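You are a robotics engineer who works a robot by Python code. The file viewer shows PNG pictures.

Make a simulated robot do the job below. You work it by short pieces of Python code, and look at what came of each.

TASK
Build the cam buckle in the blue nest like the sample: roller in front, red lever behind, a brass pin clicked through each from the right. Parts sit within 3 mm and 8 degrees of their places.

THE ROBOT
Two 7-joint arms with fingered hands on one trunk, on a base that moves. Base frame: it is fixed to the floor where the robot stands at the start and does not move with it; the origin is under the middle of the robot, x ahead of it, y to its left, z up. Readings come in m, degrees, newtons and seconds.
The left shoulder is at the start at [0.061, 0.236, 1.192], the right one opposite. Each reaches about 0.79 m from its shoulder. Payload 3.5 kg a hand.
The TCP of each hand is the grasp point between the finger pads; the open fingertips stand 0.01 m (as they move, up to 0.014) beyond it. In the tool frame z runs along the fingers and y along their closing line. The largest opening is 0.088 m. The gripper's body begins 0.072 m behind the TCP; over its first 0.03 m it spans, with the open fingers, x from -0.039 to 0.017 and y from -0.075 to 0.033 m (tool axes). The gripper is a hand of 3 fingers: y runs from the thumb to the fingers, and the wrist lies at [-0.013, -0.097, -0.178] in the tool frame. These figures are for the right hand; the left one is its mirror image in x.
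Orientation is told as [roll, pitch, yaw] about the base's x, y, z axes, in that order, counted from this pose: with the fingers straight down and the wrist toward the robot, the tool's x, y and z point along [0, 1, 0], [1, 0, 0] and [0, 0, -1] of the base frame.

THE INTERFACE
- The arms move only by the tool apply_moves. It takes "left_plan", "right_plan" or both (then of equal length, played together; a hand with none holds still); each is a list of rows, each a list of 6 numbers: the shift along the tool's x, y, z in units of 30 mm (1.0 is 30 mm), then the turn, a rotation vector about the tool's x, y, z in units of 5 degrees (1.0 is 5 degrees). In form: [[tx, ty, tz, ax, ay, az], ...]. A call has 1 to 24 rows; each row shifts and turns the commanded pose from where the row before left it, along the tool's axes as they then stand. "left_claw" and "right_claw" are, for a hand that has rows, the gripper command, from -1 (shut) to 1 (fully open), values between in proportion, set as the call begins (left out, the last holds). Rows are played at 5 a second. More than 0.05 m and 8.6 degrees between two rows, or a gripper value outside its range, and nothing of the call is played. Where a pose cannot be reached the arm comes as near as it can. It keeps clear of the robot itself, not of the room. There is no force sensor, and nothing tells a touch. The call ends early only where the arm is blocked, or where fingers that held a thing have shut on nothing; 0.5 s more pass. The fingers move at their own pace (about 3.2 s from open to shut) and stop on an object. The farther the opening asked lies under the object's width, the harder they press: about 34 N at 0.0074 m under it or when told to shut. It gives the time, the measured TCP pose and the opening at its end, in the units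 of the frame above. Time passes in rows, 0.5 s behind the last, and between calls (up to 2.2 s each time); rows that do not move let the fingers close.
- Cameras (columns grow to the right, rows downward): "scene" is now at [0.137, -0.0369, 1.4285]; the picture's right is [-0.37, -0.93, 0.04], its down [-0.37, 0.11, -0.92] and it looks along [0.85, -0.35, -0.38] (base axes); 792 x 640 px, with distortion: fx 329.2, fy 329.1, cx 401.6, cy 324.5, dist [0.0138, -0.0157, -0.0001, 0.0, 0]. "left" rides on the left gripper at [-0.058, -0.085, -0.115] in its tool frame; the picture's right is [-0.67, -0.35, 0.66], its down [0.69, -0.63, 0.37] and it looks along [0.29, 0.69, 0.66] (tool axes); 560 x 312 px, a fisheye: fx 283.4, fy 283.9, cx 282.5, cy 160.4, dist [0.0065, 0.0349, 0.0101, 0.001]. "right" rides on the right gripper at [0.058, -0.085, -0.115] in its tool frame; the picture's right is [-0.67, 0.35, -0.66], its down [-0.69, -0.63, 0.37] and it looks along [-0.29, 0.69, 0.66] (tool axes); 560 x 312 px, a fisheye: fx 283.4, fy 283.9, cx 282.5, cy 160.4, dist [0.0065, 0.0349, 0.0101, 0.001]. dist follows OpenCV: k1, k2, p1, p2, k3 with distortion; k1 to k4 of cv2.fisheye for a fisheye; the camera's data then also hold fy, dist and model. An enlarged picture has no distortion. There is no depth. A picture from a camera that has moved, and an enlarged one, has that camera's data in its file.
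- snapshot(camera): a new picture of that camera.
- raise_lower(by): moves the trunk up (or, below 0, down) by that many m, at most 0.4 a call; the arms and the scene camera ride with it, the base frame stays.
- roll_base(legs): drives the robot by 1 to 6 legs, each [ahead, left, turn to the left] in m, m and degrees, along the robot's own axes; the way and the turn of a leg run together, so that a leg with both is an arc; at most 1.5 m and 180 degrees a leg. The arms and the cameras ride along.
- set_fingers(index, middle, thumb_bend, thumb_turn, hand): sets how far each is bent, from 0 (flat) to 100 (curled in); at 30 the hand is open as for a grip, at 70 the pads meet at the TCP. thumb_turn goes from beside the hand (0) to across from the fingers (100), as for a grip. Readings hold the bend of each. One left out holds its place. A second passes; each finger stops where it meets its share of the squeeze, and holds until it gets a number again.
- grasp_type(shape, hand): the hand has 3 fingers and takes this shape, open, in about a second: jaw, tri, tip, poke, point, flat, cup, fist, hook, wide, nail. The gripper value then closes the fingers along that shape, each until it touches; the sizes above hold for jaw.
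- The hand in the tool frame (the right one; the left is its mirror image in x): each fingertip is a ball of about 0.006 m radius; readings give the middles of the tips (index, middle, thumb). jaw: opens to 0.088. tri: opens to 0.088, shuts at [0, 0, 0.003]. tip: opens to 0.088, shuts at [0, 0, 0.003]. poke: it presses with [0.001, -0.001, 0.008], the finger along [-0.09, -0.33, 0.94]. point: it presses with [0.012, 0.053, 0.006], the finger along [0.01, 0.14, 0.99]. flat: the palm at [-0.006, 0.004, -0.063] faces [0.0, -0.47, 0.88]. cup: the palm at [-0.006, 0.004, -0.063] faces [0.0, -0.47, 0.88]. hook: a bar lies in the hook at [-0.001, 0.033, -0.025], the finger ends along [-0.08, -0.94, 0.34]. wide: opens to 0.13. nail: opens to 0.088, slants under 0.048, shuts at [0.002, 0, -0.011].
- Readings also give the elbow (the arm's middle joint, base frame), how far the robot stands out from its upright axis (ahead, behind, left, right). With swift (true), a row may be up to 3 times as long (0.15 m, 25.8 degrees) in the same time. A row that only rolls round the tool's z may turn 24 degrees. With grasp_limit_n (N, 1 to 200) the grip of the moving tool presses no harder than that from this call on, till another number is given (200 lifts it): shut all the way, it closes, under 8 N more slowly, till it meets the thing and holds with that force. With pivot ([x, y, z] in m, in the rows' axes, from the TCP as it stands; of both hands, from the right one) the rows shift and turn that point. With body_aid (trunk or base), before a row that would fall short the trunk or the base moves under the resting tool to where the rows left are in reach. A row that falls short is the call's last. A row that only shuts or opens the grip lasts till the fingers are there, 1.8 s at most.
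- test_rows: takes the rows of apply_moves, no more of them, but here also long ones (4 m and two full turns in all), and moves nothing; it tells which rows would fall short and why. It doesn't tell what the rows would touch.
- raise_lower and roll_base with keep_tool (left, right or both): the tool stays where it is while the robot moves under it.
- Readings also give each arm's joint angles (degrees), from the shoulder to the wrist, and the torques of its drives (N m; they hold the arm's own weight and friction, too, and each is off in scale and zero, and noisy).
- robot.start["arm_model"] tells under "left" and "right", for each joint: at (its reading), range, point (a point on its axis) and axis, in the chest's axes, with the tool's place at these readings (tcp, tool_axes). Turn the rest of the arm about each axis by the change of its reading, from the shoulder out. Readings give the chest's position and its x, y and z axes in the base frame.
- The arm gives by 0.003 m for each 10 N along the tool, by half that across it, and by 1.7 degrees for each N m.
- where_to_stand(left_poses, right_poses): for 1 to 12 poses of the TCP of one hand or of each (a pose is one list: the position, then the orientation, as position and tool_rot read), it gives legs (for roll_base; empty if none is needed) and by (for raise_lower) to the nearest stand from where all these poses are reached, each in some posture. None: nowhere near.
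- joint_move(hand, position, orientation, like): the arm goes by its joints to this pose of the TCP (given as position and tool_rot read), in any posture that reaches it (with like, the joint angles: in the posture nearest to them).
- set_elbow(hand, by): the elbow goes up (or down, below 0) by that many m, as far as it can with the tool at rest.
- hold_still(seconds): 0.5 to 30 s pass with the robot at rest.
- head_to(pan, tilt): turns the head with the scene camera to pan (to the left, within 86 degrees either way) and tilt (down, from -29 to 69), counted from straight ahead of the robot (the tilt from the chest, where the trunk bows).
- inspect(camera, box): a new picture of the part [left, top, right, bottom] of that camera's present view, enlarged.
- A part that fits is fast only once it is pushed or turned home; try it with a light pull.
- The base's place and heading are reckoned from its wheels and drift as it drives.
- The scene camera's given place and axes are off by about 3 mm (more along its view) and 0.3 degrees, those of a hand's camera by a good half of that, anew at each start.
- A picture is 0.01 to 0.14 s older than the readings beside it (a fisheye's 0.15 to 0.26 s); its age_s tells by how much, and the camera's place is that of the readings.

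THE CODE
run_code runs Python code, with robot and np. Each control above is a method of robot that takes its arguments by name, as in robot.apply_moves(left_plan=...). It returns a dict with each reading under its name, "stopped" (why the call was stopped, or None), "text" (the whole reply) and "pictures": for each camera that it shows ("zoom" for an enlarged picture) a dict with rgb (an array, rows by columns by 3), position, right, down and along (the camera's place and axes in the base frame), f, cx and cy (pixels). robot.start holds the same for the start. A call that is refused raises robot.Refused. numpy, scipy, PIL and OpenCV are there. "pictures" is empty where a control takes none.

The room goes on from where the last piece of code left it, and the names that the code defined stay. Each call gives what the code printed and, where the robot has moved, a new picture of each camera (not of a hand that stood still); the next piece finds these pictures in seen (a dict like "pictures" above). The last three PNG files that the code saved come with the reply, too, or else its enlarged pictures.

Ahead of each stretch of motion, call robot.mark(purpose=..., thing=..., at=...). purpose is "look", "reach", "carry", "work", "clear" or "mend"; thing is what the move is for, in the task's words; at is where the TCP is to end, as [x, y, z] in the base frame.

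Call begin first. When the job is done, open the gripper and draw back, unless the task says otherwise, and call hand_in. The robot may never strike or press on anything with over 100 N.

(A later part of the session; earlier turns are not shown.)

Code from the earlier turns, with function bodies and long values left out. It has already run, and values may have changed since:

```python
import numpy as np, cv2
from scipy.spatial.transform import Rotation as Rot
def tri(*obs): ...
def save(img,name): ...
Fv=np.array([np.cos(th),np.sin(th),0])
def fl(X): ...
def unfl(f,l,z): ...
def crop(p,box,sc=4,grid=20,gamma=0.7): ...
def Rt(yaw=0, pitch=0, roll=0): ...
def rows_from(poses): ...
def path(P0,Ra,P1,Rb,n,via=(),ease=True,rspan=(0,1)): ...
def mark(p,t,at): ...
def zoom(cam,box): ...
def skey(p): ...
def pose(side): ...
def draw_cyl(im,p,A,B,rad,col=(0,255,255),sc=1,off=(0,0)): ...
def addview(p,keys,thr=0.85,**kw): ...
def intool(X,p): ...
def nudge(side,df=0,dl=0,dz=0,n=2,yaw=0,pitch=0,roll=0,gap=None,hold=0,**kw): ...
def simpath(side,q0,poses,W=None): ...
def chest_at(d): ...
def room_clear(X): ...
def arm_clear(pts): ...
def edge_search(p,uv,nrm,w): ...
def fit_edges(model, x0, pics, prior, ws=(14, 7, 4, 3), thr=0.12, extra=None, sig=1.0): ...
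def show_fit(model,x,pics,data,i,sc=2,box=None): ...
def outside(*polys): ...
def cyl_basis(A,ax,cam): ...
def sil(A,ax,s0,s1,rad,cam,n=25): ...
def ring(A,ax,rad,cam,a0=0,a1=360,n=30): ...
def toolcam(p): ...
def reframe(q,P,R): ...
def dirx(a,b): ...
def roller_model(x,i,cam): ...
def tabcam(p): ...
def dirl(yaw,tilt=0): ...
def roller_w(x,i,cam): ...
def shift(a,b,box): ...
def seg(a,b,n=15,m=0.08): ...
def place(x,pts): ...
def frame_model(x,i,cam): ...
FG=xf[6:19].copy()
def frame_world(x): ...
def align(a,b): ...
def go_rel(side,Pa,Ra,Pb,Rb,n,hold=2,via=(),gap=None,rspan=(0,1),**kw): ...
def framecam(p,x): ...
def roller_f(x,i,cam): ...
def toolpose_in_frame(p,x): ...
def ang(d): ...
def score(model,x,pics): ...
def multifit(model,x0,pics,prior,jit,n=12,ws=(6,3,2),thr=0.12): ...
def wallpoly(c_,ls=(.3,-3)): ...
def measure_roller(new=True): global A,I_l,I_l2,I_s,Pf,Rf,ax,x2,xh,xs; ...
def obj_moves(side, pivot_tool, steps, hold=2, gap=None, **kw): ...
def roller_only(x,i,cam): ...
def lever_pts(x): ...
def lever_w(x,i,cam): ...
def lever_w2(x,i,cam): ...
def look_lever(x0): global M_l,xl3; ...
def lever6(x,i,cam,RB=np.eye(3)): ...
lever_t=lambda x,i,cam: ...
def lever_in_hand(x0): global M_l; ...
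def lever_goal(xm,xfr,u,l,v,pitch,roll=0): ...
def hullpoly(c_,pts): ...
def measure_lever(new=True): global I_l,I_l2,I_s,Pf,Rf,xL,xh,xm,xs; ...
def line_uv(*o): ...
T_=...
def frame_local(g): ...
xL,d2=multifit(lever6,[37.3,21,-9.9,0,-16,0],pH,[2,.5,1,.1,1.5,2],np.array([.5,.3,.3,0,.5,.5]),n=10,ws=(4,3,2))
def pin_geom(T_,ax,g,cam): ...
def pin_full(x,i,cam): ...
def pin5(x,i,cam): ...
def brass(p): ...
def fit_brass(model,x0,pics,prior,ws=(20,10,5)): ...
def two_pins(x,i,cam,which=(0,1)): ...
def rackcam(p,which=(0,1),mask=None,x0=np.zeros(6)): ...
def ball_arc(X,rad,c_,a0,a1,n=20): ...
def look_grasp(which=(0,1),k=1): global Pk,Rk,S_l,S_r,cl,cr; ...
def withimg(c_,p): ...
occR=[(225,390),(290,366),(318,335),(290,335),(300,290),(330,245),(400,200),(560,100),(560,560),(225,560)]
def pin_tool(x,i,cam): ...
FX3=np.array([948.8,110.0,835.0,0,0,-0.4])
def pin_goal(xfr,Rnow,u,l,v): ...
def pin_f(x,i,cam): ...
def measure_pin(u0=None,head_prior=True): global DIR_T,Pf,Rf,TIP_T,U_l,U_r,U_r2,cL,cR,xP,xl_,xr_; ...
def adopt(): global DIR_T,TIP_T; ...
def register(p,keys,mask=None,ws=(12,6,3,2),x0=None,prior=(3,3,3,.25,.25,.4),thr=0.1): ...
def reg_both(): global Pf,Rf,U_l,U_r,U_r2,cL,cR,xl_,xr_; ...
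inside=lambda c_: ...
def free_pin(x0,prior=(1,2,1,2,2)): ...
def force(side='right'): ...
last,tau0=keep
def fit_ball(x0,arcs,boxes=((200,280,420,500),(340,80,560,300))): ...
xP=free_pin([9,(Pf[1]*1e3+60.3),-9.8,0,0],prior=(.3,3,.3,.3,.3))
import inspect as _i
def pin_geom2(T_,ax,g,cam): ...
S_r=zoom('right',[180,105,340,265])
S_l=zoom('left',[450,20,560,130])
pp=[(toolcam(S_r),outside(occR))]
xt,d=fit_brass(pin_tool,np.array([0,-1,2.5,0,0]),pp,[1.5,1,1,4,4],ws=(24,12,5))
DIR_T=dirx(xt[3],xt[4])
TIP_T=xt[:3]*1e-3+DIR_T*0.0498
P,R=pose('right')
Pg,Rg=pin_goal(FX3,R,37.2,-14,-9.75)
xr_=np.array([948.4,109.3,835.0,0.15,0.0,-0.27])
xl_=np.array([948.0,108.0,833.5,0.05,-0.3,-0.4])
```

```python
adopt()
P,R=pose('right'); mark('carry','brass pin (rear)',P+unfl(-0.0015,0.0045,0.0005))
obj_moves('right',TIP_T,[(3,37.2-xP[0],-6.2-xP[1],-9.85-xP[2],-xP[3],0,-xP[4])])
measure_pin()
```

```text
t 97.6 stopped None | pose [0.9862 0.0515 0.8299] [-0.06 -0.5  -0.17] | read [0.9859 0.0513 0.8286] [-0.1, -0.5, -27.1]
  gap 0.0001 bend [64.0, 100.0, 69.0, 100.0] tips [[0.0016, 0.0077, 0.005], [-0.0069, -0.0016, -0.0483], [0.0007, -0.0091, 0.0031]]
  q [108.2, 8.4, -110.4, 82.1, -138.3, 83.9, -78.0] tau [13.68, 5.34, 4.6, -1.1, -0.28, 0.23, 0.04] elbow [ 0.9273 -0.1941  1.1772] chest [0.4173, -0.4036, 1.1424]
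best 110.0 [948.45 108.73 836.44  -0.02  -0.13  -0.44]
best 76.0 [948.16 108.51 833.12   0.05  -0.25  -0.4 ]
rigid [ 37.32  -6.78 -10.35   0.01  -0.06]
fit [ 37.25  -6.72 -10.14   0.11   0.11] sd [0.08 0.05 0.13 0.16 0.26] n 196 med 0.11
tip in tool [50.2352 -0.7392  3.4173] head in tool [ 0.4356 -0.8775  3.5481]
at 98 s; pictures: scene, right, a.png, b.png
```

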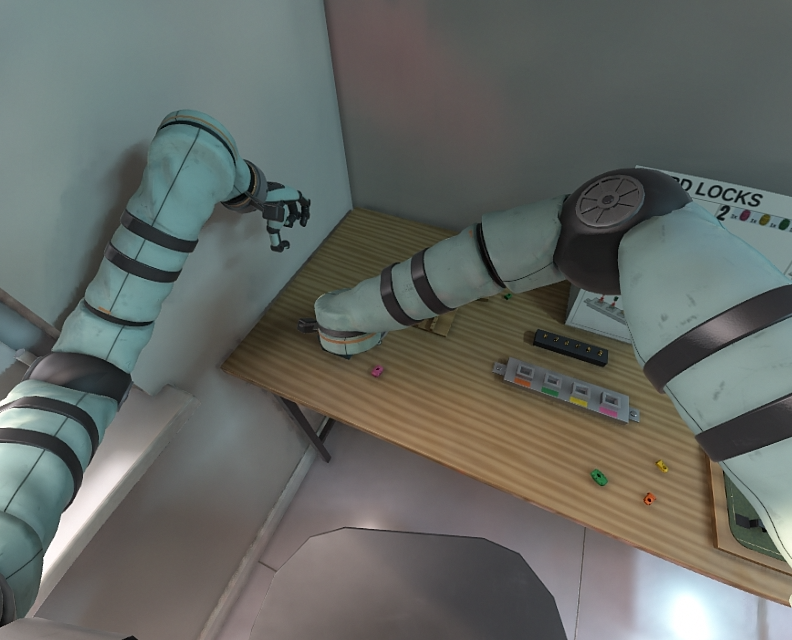

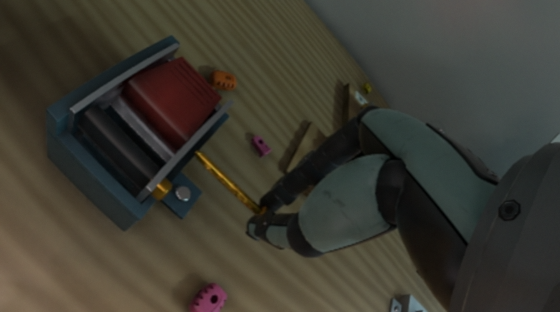

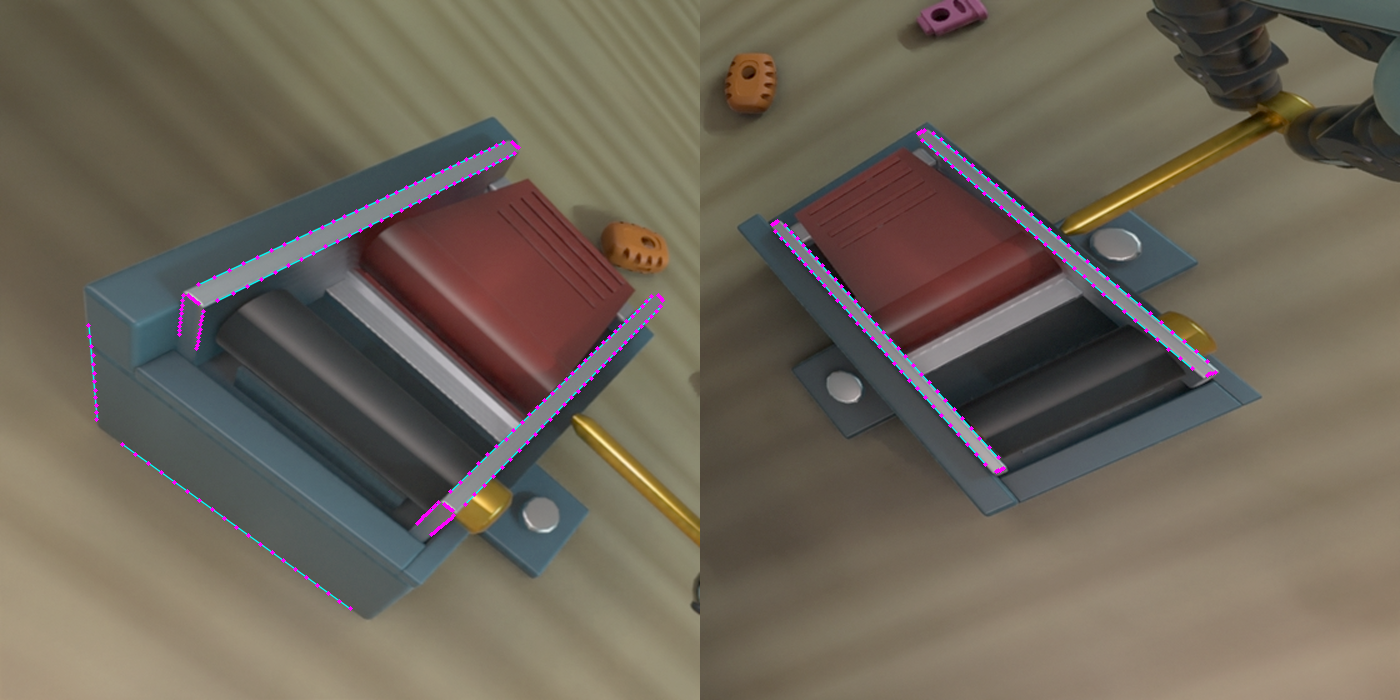

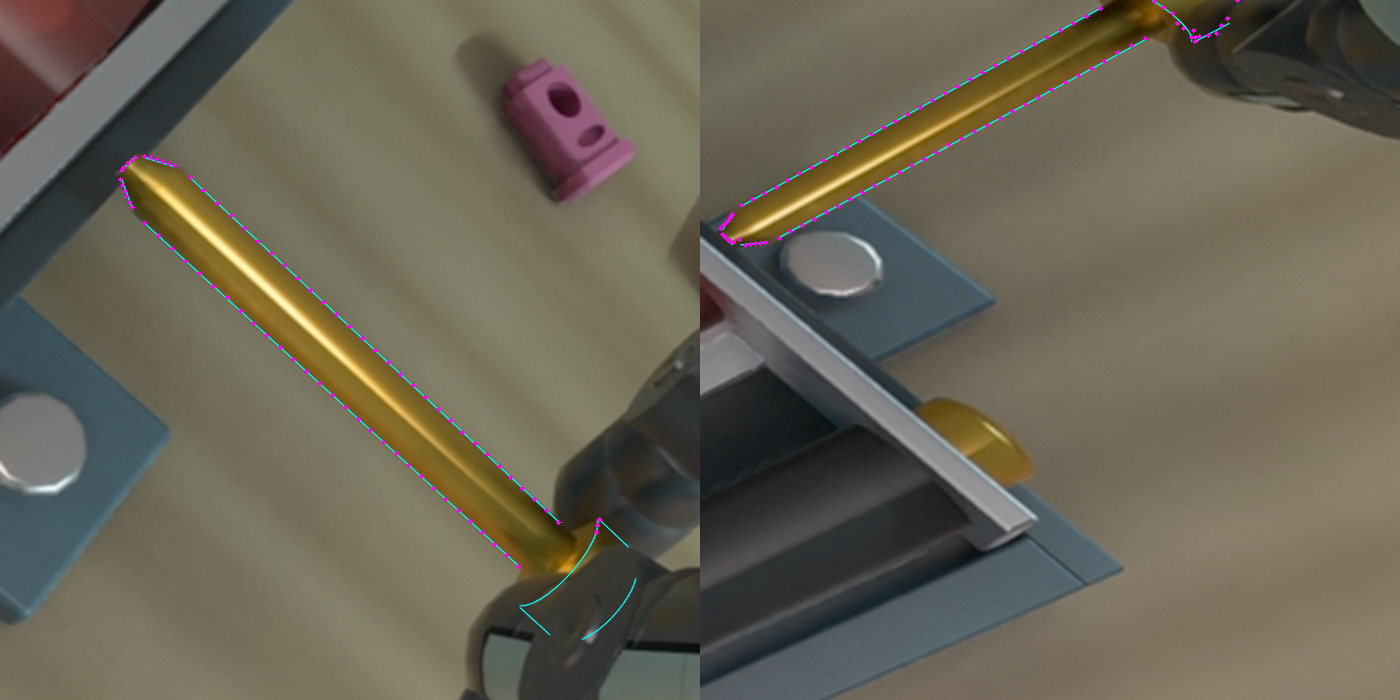

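```python
adopt(); tau0=np.array(last['right_joint torques'])
P,R=pose('right'); mark('work','brass pin (rear)',P+unfl(0,0.029,0.0003))
obj_moves('right',TIP_T,[(1,0,2,0.35,0,0,0),(4,0.08,12,0,0,0,0)])
force(); measure_pin()
```

```text
t 99.2 stopped None | pose [0.986  0.0651 0.83  ] [-0.01 -0.52 -0.21] | read [0.9864 0.0654 0.8294] [-0.1, -0.5, -27.1]
  gap 0.0001 bend [71.0, 100.0, 69.0, 100.0] tips [[0.0012, 0.0019, 0.0035], [-0.0069, -0.0016, -0.0483], [-0.001, -0.0054, 0.0025]]
  q [108.1, 5.9, -109.8, 77.9, -136.9, 83.8, -80.0] tau [13.69, 4.99, 4.46, -1.39, -0.29, 0.23, 0.03] elbow [ 0.9194 -0.1834  1.1677] chest [0.4172, -0.4038, 1.1424]
force (f,l,z) [ 0.3  0.3 -0.4]
best 111.4 [948.83 107.02 836.22   0.05  -0.14  -0.35]
best 76.2 [948.25 107.56 833.46   0.06  -0.24  -0.4 ]
rigid [36.53  8.53 -9.74 -0.01  0.08]
fit [36.01 -3.18 -2.46 -0.04 38.39] sd [0.09 0.14 0.16 0.18 0.23] n 166 med 0.54
tip in tool [38.5174 -1.2417 -3.8462] head in tool [-0.4778 -1.5708 27.1265]
at 99 s; pictures: scene, right, a.png, b.png
```

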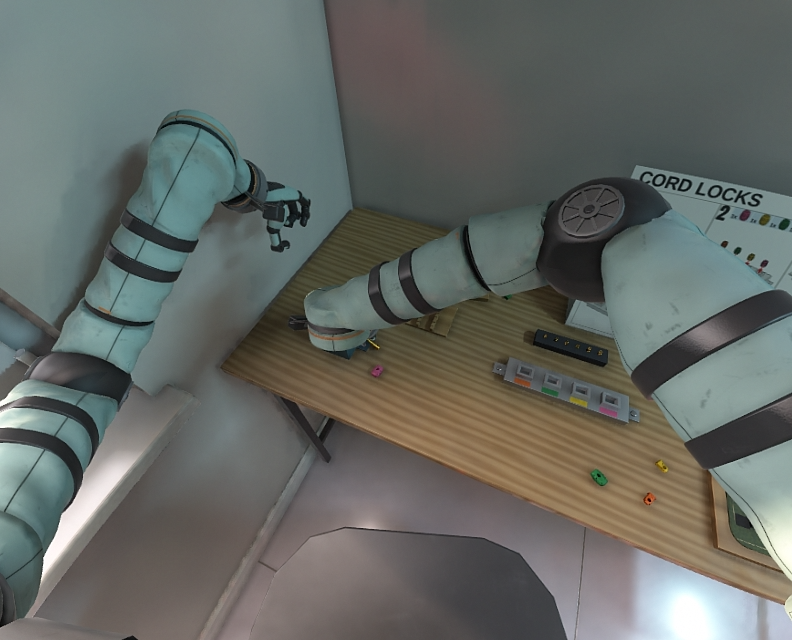

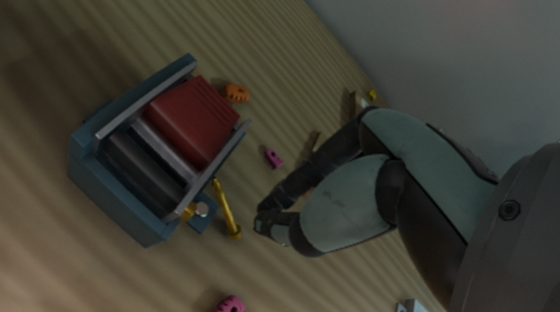

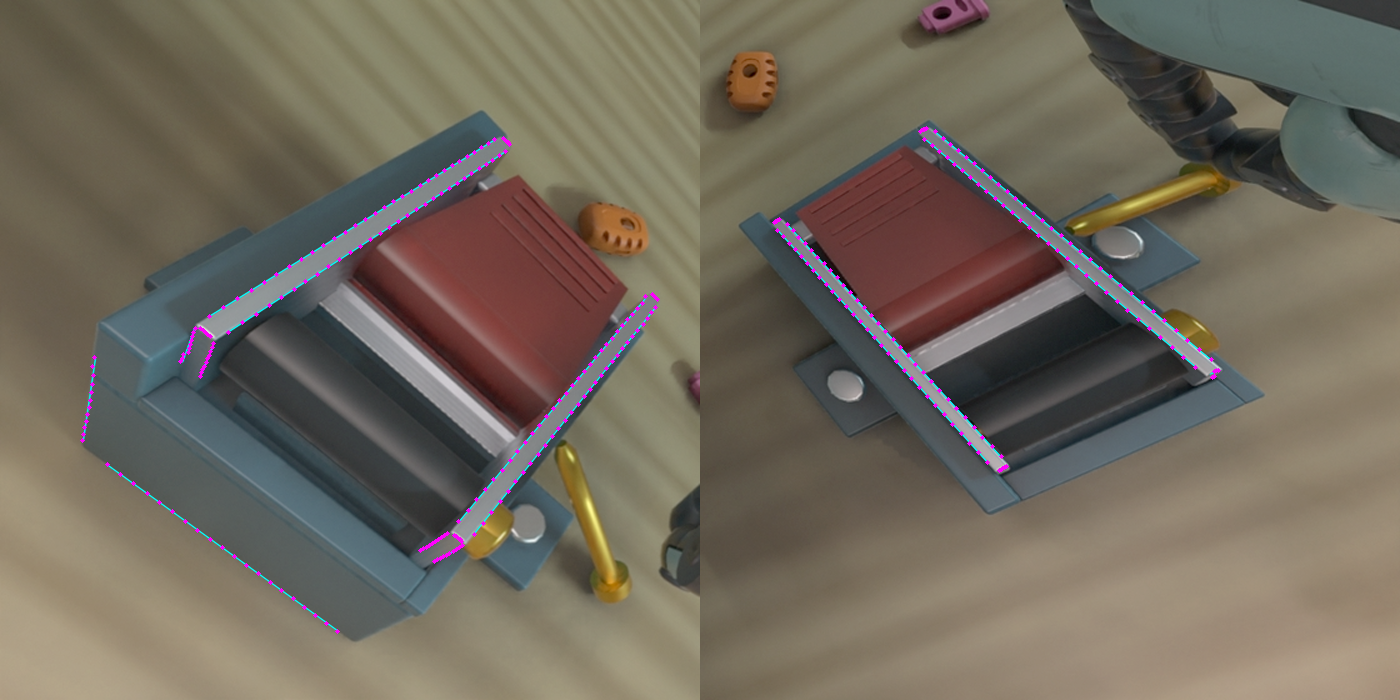

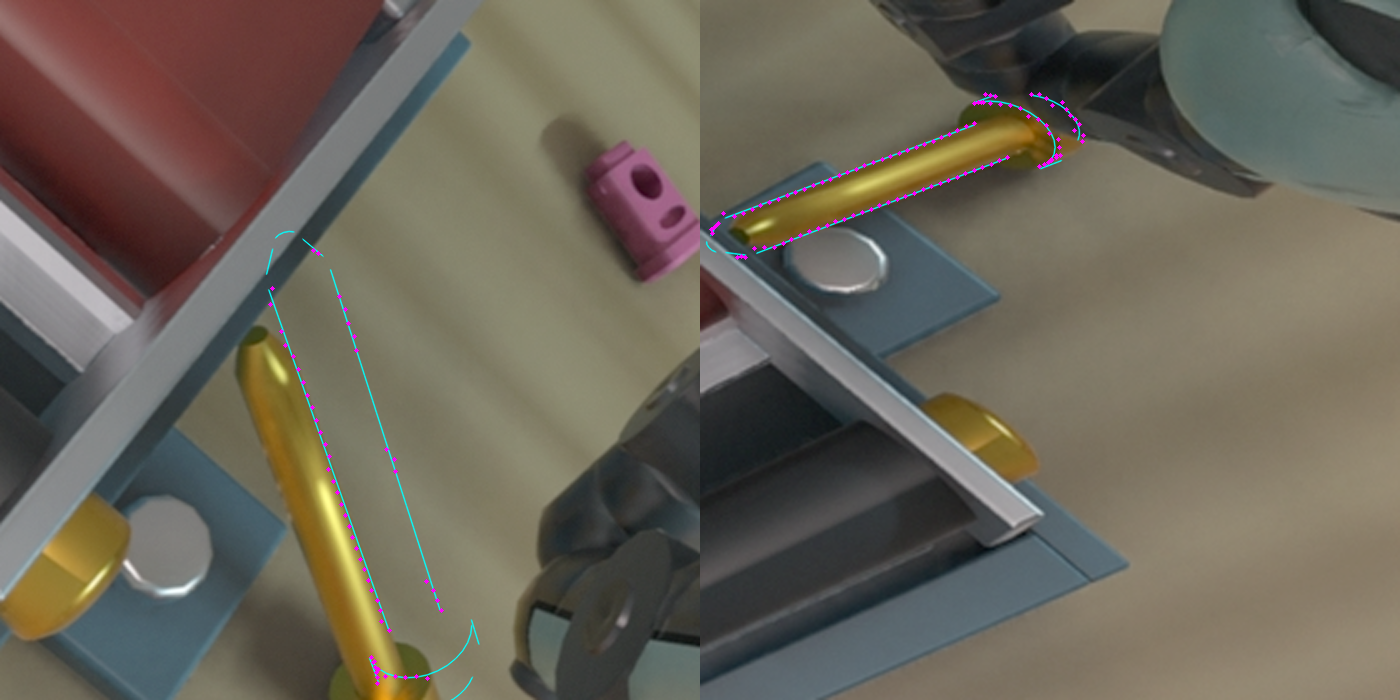

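```python
reg_both()
U_r=zoom('right',[170,150,280,260]); cR=framecam(U_r,xr_)
sc=zoom('scene',[350,320,400,370])
U_l2=zoom('left',[485,180,545,225])
save(np.hstack([crop(U_r,(0,0,560,560),1.25,40),crop(sc,(0,0,sc['rgb'].shape[1],sc['rgb'].shape[0]),700/sc['rgb'].shape[0],40)]),'b.png')
save(crop(U_l2,(0,0,U_l2['rgb'].shape[1],U_l2['rgb'].shape[0]),2,40),'c.png')
```

```text
best 113.4 [948.83 107.   836.19   0.13  -0.13  -0.34]
best 75.9 [948.24 107.55 833.43   0.06  -0.29  -0.39]
tool in frame [ 37.3718 -41.6945  -6.1563] pinch middle [ 37.6881 -41.9995  -8.4534]
at 99 s; pictures: a.png, b.png, c.png
```

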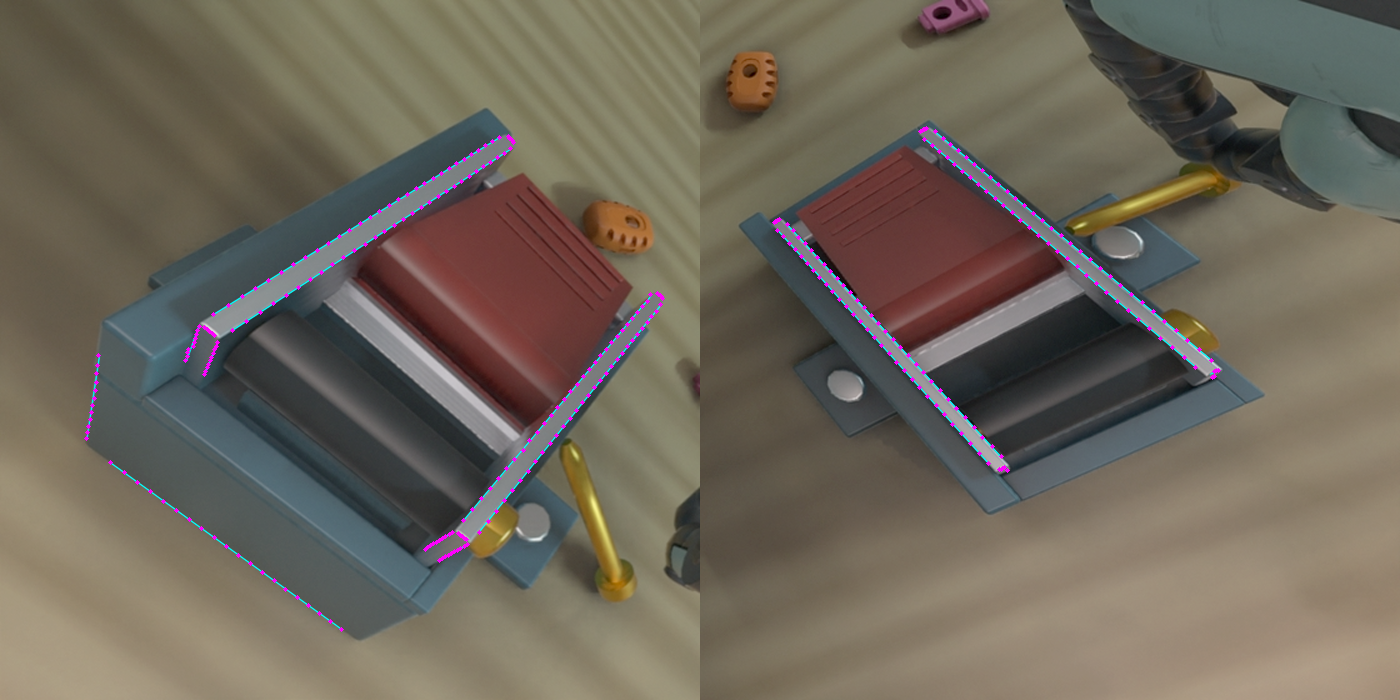

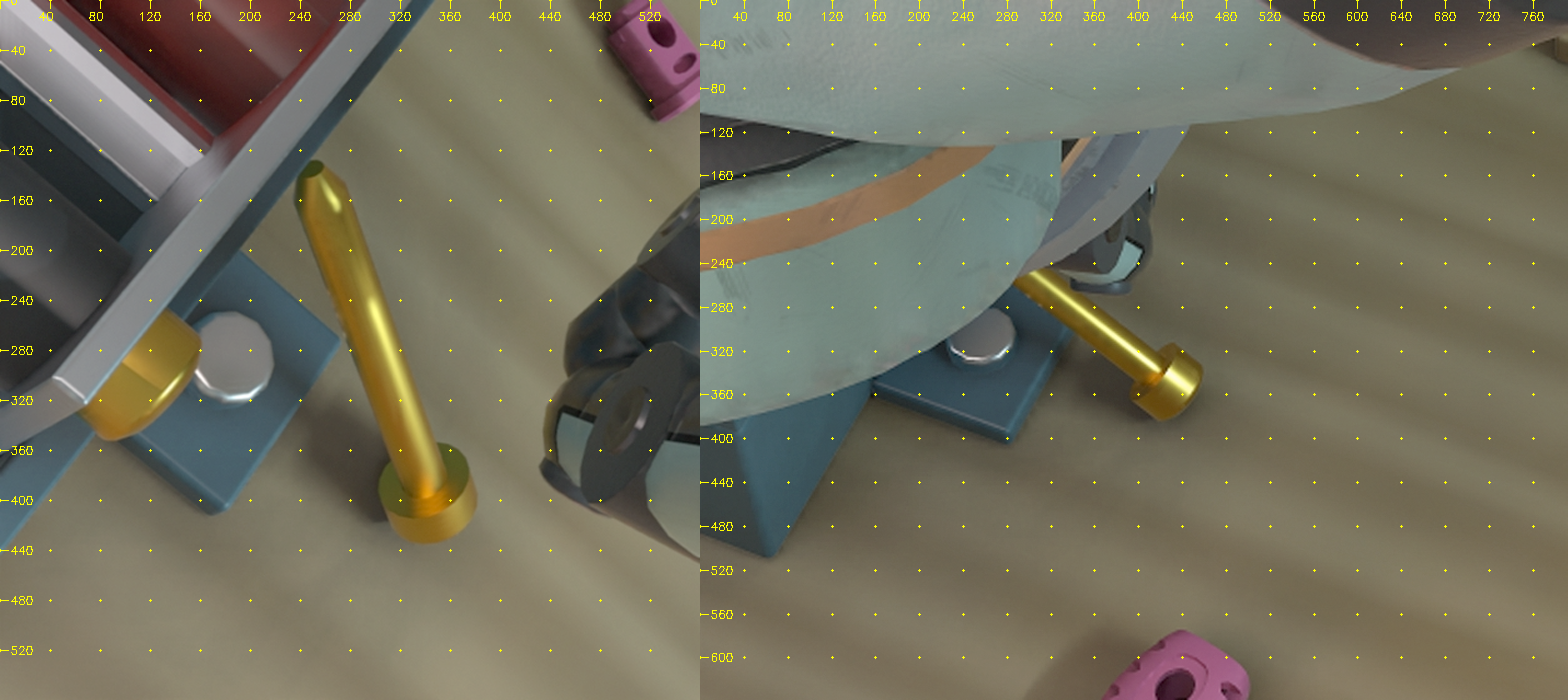

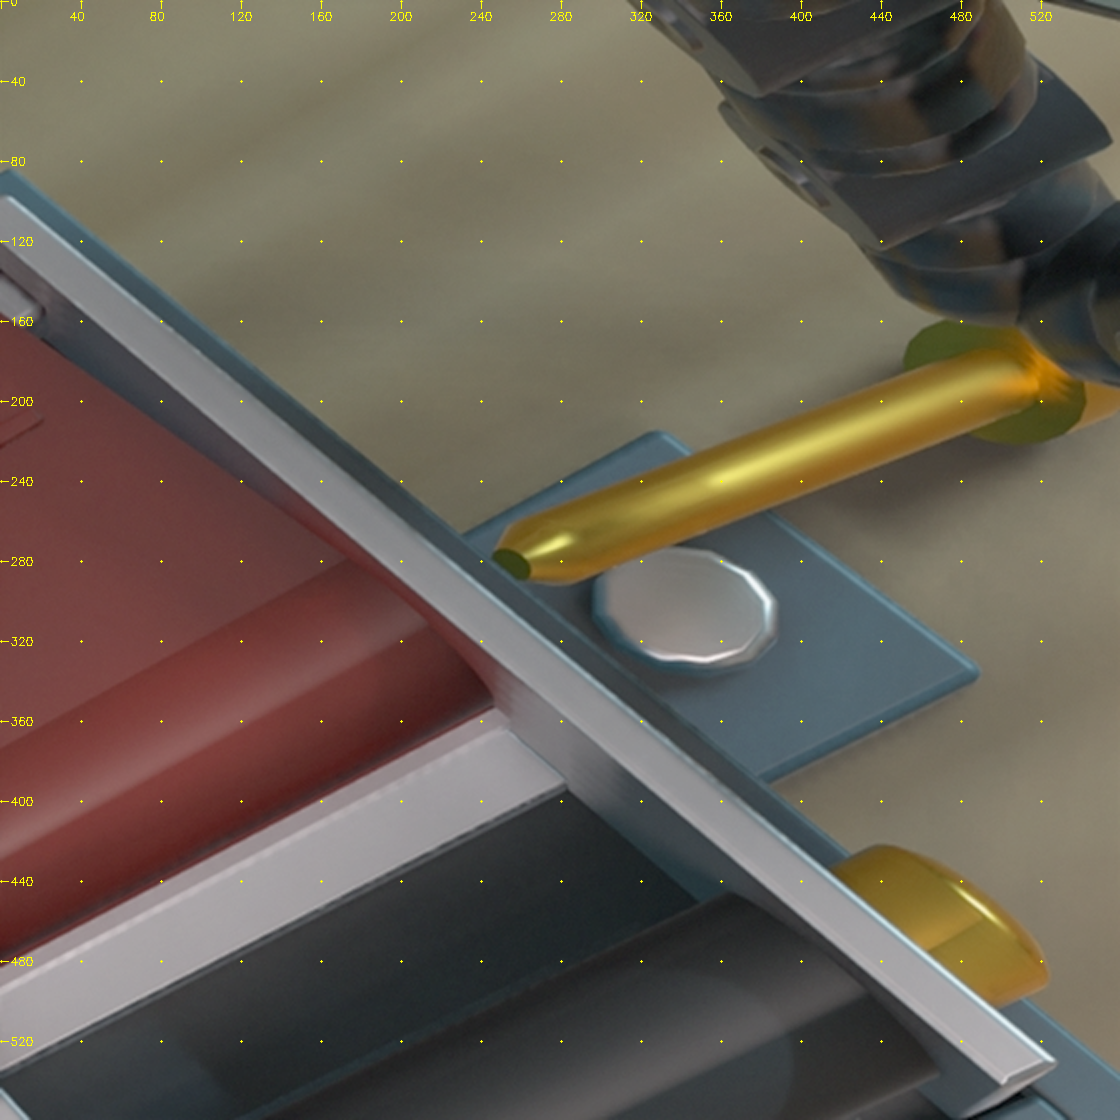

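```python
U_r3=zoom('right',[135,65,255,185]); U_l3=zoom('left',[435,175,515,255])
c1,c2=framecam(U_r3,xr_),framecam(U_l3,xl_)
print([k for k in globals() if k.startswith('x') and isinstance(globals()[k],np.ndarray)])
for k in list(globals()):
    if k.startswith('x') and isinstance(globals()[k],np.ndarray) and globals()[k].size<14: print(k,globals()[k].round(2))
save(np.hstack([crop(U_r3,(0,0,560,560),1.4,40),crop(U_l3,(0,0,560,560),1.4,40)]),'a.png')
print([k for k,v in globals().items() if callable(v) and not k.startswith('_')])
```

```text
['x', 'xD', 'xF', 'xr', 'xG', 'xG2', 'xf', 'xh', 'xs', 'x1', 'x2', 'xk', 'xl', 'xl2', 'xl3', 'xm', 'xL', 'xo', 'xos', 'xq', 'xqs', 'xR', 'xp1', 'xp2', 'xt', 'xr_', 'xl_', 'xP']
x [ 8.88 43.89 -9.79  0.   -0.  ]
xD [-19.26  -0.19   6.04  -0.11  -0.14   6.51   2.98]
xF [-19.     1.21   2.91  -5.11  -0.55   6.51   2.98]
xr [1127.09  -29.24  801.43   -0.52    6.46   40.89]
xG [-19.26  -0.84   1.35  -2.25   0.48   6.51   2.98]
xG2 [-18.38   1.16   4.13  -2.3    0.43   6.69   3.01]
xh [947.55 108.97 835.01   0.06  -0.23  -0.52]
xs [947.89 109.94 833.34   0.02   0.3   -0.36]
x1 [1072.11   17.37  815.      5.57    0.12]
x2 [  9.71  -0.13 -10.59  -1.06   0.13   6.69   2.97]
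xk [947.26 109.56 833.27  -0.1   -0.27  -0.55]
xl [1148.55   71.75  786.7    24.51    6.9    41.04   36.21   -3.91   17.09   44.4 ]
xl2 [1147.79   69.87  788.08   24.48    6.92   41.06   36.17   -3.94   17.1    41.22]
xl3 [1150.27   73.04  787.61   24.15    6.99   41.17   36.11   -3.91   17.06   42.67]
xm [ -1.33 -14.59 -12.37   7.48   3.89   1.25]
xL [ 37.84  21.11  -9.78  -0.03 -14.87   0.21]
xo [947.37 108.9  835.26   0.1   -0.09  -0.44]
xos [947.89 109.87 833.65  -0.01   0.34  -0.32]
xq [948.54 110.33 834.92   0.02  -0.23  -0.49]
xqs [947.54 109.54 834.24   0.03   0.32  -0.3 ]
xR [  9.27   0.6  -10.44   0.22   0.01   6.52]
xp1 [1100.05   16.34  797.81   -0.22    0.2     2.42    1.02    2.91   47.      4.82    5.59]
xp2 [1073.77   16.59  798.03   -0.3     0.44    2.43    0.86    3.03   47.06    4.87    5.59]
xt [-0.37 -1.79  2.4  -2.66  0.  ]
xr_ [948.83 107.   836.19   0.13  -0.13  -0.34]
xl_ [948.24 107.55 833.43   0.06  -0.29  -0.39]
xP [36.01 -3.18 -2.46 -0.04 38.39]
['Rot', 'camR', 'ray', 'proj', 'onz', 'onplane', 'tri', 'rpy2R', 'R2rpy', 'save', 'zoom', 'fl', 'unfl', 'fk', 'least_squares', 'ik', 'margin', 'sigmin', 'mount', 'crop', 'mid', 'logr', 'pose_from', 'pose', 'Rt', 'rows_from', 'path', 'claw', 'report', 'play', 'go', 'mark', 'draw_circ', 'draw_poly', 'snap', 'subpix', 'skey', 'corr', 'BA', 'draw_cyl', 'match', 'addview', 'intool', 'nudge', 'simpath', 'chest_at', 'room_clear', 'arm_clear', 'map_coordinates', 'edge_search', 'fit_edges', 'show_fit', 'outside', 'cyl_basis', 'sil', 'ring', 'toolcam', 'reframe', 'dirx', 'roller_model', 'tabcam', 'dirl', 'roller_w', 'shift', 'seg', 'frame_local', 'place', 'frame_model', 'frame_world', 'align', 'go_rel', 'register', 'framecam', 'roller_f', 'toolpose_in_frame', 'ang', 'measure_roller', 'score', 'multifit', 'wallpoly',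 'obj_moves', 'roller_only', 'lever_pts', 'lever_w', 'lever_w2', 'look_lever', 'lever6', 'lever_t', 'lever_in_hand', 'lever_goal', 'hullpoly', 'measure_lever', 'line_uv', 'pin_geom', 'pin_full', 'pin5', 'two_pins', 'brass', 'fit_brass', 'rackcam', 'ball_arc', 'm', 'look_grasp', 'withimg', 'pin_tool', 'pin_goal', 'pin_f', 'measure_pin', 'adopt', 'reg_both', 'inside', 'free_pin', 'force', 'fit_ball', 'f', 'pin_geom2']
at 99 s; pictures: a.png
```

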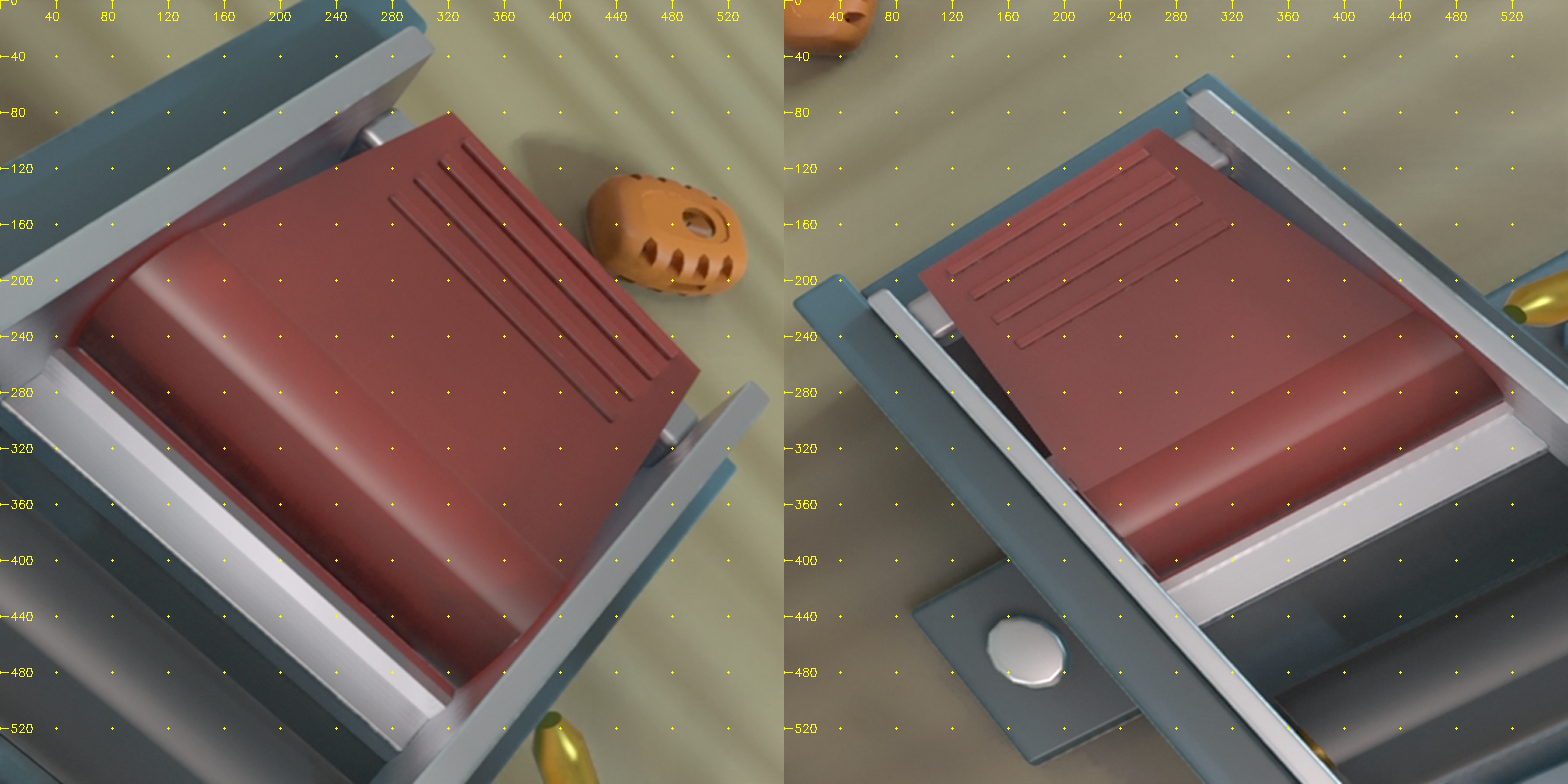

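```python
def lev(x,i,cam):
    o=lever6(x,i,cam); return [o[0],o[3],o[4],o[5],o[6]]
pp=[(c1,outside(wallpoly(c1,0)) if False else None),(c2,None)]
xL2,d=multifit(lev,xL,pp,[1,1,1,2,3,2],np.array([.3,.3,.3,.3,.5,.3]),n=6)
print('before',xL)
save(np.hstack([show_fit(lev,xL2,pp,d,0,1.4),show_fit(lev,xL2,pp,d,1,1.4)]),'a.png')
cl2=framecam(U_l2,xl_)
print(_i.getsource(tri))
T_=tri([(cR,(249,135)),(cl2,(255,282))]); print(T_)
H_=tri([(cR,(339,381)),(cl2,(497,190))]); print(H_)
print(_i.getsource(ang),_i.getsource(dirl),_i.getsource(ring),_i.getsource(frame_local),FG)
```

```text
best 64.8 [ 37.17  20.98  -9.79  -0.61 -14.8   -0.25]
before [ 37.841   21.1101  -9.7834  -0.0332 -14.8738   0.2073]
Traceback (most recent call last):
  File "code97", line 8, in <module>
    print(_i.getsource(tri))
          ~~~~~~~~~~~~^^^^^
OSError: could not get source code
at 99 s; pictures: a.png
```

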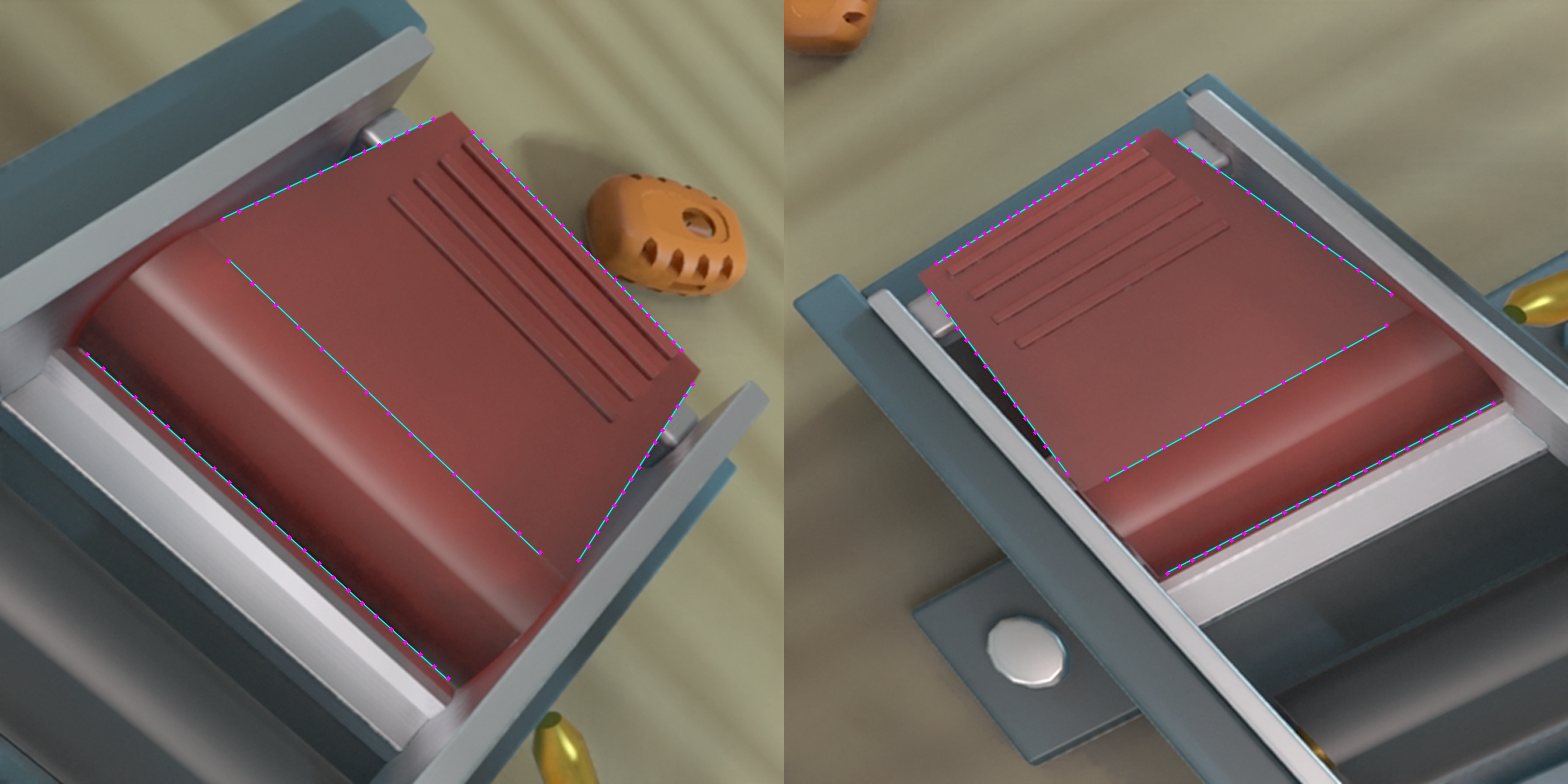

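```python
def tri2(obs):
    A=np.zeros((3,3)); b=np.zeros(3)
    for p,(u_,v_) in obs:
        d_=np.array(p['along'])+np.array(p['right'])*(u_-p['cx'])/p['f']+np.array(p['down'])*(v_-p['cy'])/p['f']; d_/=np.linalg.norm(d_)
        M=np.eye(3)-np.outer(d_,d_); A+=M; b+=M@np.array(p['position'])
    return np.linalg.solve(A,b)*1e3
T_=tri2([(cR,(249,135)),(cl2,(255,282))]); H_=tri2([(cR,(339,381)),(cl2,(497,190))]); print(T_,H_,np.linalg.norm(T_-H_))
dd=(T_-H_)/np.linalg.norm(T_-H_); print(dd,ang(dd),dirl(*ang(dd)))
pp=[(cR,None),(cl2,outside([(440,100),(470,160),(510,165),(560,195),(560,100)]))]
xLean,d=fit_edges(pin_f,np.r_[T_,ang(dd)],pp,[1,1,1,3,3],ws=(8,4,3))
save(np.hstack([show_fit(pin_f,xLean,pp,d,0,1.25),show_fit(pin_f,xLean,pp,d,1,1.25)]),'a.png')
dd=dirl(xLean[3],xLean[4]); print('head end',xLean[:3]-dd*52.6)
am=robot.start['arm_model']['right']; print(am)
```

```text
[ 37.781   -8.4948 -17.0562] [ 37.7809 -44.7472 -45.6204] 46.153507228116304
[0.     0.7855 0.6189] [np.float64(-0.00016962126696510715), np.float64(38.235433020567015)] [0.     0.7855 0.6189]
fit [ 37.83  -8.31 -16.97  -0.06  38.46] sd [0.04 0.05 0.08 0.08 0.09] n 206 med 0.52
head end [ 37.7821 -49.4952 -49.6861]
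{'at': [-14.07, 97.15, 34.22, 124.34, -119.73, 79.67, -165.02], 'range': [[-66.0, 170.0], [-23.0, 147.0], [-147.0, 147.0], [2.0, 144.0], [-164.0, 164.0], [-164.0, 164.0], [-172.0, 172.0]], 'point': [[0.037, -0.1709, 0.0013], [0.0321, -0.2381, 0.002], [0.0283, -0.3276, 0.0138], [0.0463, -0.5362, 0.0516], [0.1334, -0.5081, 0.0803], [0.2883, -0.3985, 0.1225], [0.3259, -0.3986, 0.0823]], 'axis': [[-0.0009, -0.9548, 0.2972], [-0.9705, 0.0725, 0.2299], [-0.0429, -0.9904, 0.1311], [-0.3496, 0.1378, 0.9267], [0.7969, 0.5638, 0.2168], [0.1783, 0.8352, -0.5202], [0.6828, -0.002, -0.7306]], 'slides': [False, False, False, False, False, False, False], 'tcp': [0.4034, -0.3863, -0.0442], 'tool_axes': [[0.0004, 1.0, -0.0024], [0.9944, -0.0001, 0.1057], [0.1057, -0.0024, -0.9944]]}
at 99 s; pictures: a.png
```

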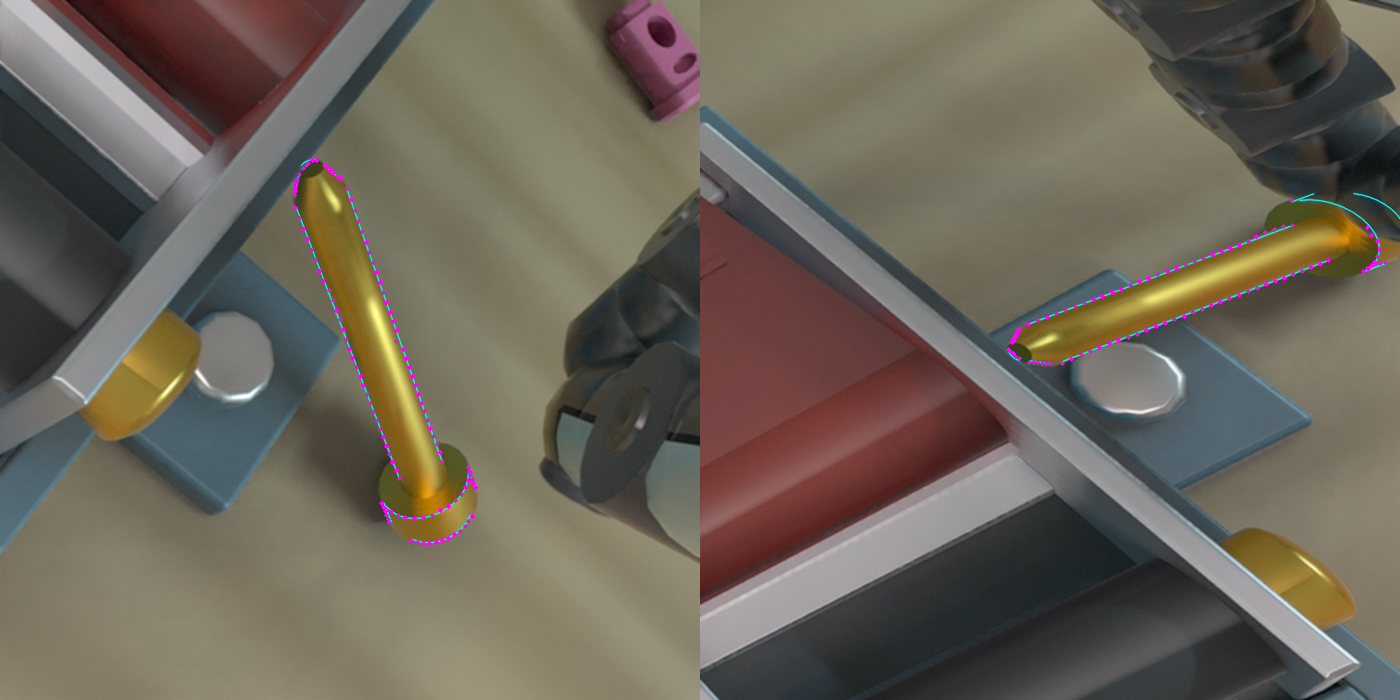

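```python
P,R=pose('right'); O,RF=frame_world(xr_)
G=xLean[:3]-dd*40.0
def grasp_pose(roll,phi,back=0):
    Rg=Rot.from_rotvec(np.radians(roll)*Fv).as_matrix()@Rt(-0.3,phi)
    return O+RF@G*1e-3-Rg@np.array([0,0,0.0025+back]),Rg
for roll in(38.5,30,20,10):
  for phi in(0,-15,15,-30,30):
    Pg,Rg=grasp_pose(roll,phi); Ph,_=grasp_pose(roll,phi,0.03)
    rows=rows_from(path(P,R,Pg,Rg,16,[Ph],rspan=(0,.8)))
    print(roll,phi,robot.test_rows(right_plan=rows)['text'].split('right fingertips')[0][:600])
```

```text
38.5 0 right hand would fall short: row 11, 12 (row 11: the arm would meet the robot's body; short by 0.004 m and 4.0 degrees; another posture of the arm reaches the last pose; with body_aid the robot looks for a place from which the rows are in reach)

38.5 -15 right hand would fall short: row 11, 12 (row 11: the arm would meet the robot's body; short by 0.004 m and 4.0 degrees; another posture of the arm reaches the last pose; with body_aid the robot looks for a place from which the rows are in reach)

38.5 15 every row is in reach

38.5 -30 right hand would fall short: row 10, 11, 12 (row 10: the arm would meet the robot's body; short by 0.004 m and 6.0 degrees; another posture of the arm reaches the last pose; with body_aid the robot looks for a place from which the rows are in reach)

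38.5 30 every row is in reach

30 0 every row is in reach

30 -15 every row is in reach

30 15 every row is in reach

30 -30 right hand would fall short: row 10, 11, 12 (row 10: the arm would meet the robot's body; short by 0.003 m and 4.0 degrees; another posture of the arm reaches the last pose; with body_aid the robot looks for a place from which the rows are in reach)

30 30 every row is in reach

20 0 every row is in reach

20 -15 every row is in reach

20 15 every row is in reach

20 -30 right hand would fall short: row 11, 12 (row 11: the arm would meet the robot's body; short by 0.004 m and 4.0 degrees; another posture of the arm reaches the last pose; with body_aid the robot looks for a place from which the rows are in reach)

20 30 every row is in reach

10 0 every row is in reach

10 -15 every row is in reach

10 15 every row is in reach

10 -30 right hand would fall short: row 11 (row 11: the arm would meet the robot's body; short by 0.004 m and 3.0 degrees; another posture of the arm reaches the last pose; with body_aid the robot looks for a place from which the rows are in reach)

10 30 every row is in reach
at 99 s; pictures: scene
```

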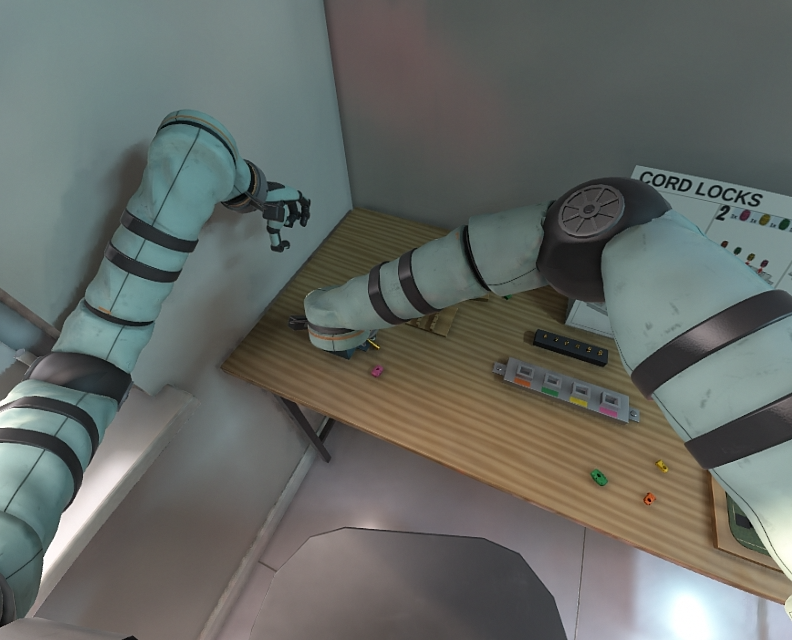

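```python
G=xLean[:3]-dd*39.0
for roll,phi in((36,8),(38.5,8),(42,8),(36,4),(36,0)):
    Pg,Rg=grasp_pose(roll,phi); Ph,_=grasp_pose(roll,phi,0.018)
    Re=Rot.from_rotvec(np.radians(-38.5)*Fv).as_matrix()@Rg; Pe=O+RF@np.array([37,-53,-9.8])*1e-3-Re@np.array([0,0,0.0025])
    rows=rows_from(path(P,R,Ph,Rg,10))+rows_from(path(Ph,Rg,Pg,Rg,3))+rows_from(path(Pg,Rg,Pe,Re,10,[Ph]))
    print(roll,phi,robot.test_rows(right_plan=rows)['text'].split('right fingertips')[0][:600])
Pg,Rg=grasp_pose(36,8); Ph,_=grasp_pose(36,8,0.018)
try:
    print(simpath('right',last['right_joint angles'],path(P,R,Ph,Rg,10)+path(Ph,Rg,Pg,Rg,3)))
except Exception as e: print(e)
```

```text
36 8 every row is in reach

38.5 8 every row is in reach

42 8 right hand would fall short: row 8, 9 (row 8: joint 5 at its end (1 is at the shoulder); short by 0.002 m and 4.0 degrees; another posture of the arm reaches the last pose; with body_aid the robot looks for a place from which the rows are in reach)

36 4 every row is in reach

36 0 every row is in reach

[(array([ 108.0598,    5.9628, -109.7419,   77.9167, -136.8722,   83.7576,  -79.9686]), array([ 0.9208, -0.1802,  1.1697])), (array([ 107.7786,    6.594 , -109.5496,   78.709 , -137.4985,   83.1563,  -78.9457]), array([ 0.923 , -0.183 ,  1.1694])), (array([ 106.9256,    8.3859, -109.0377,   80.9158, -139.3719,   81.4152,  -76.0106]), array([ 0.9293, -0.1912,  1.1682])), (array([ 105.473 ,   11.0701, -108.3381,   84.0854, -142.4875,   78.7377,  -71.544 ]), array([ 0.9383, -0.204 ,  1.1654])), (array([ 103.4127,   14.2822, -107.5626,   87.6263, -146.7781,   75.4366,  -66.0915]), array([ 0.9484, -0.2205,  1.16  ])), (array([ 100.799 ,   17.6376, -106.7416,   90.9667, -152.0143,   71.8759,  -60.2792]), array([ 0.9582, -0.2391,  1.1517])), (array([  97.7897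,   20.7875, -105.8349,   93.6879, -157.7252,   68.4009,  -54.7344]), array([ 0.9661, -0.2581,  1.1408])), (array([  94.6869,   23.452 , -104.8244,   95.6016, -163.2233,   65.293 ,  -49.9912]), array([ 0.9717, -0.2756,  1.1288])), (array([  91.9331,   25.438 , -103.8162,   96.7474, -167.7638,   62.7936,  -46.4158]), array([ 0.9748, -0.2897,  1.1176])), (array([  90.018 ,   26.6467, -103.0424,   97.3061, -170.7367,   61.1482,  -44.2113]), array([ 0.9761, -0.2988,  1.1097])), (array([  89.3284,   27.0505, -102.7471,   97.4663, -171.769 ,   60.5715,  -43.4709]), array([ 0.9764, -0.302 ,  1.1069])), (array([  89.3284,   27.0505, -102.7471,   97.4663, -171.769 ,   60.5715,  -43.4709]), array([ 0.9764, -0.302 ,  1.1069])), (array([  88.9544,   26.3283, -102.7794,   96.5634, -171.9402,   60.4091,  -43.4025]), array([ 0.9753, -0.2992,  1.1037])), (array([  88.2025,   24.8804, -102.8407,   94.7143, -172.2539,   60.0459,  -43.2801]), array([ 0.9727, -0.2938,  1.0974])), (array([  87.8246,   24.1543, -102.8699,   93.7676, -172.3963,   59.8448,  -43.2257]), array([ 0.9713, -0.291 ,  1.0943]))]
at 99 s; pictures: scene
```

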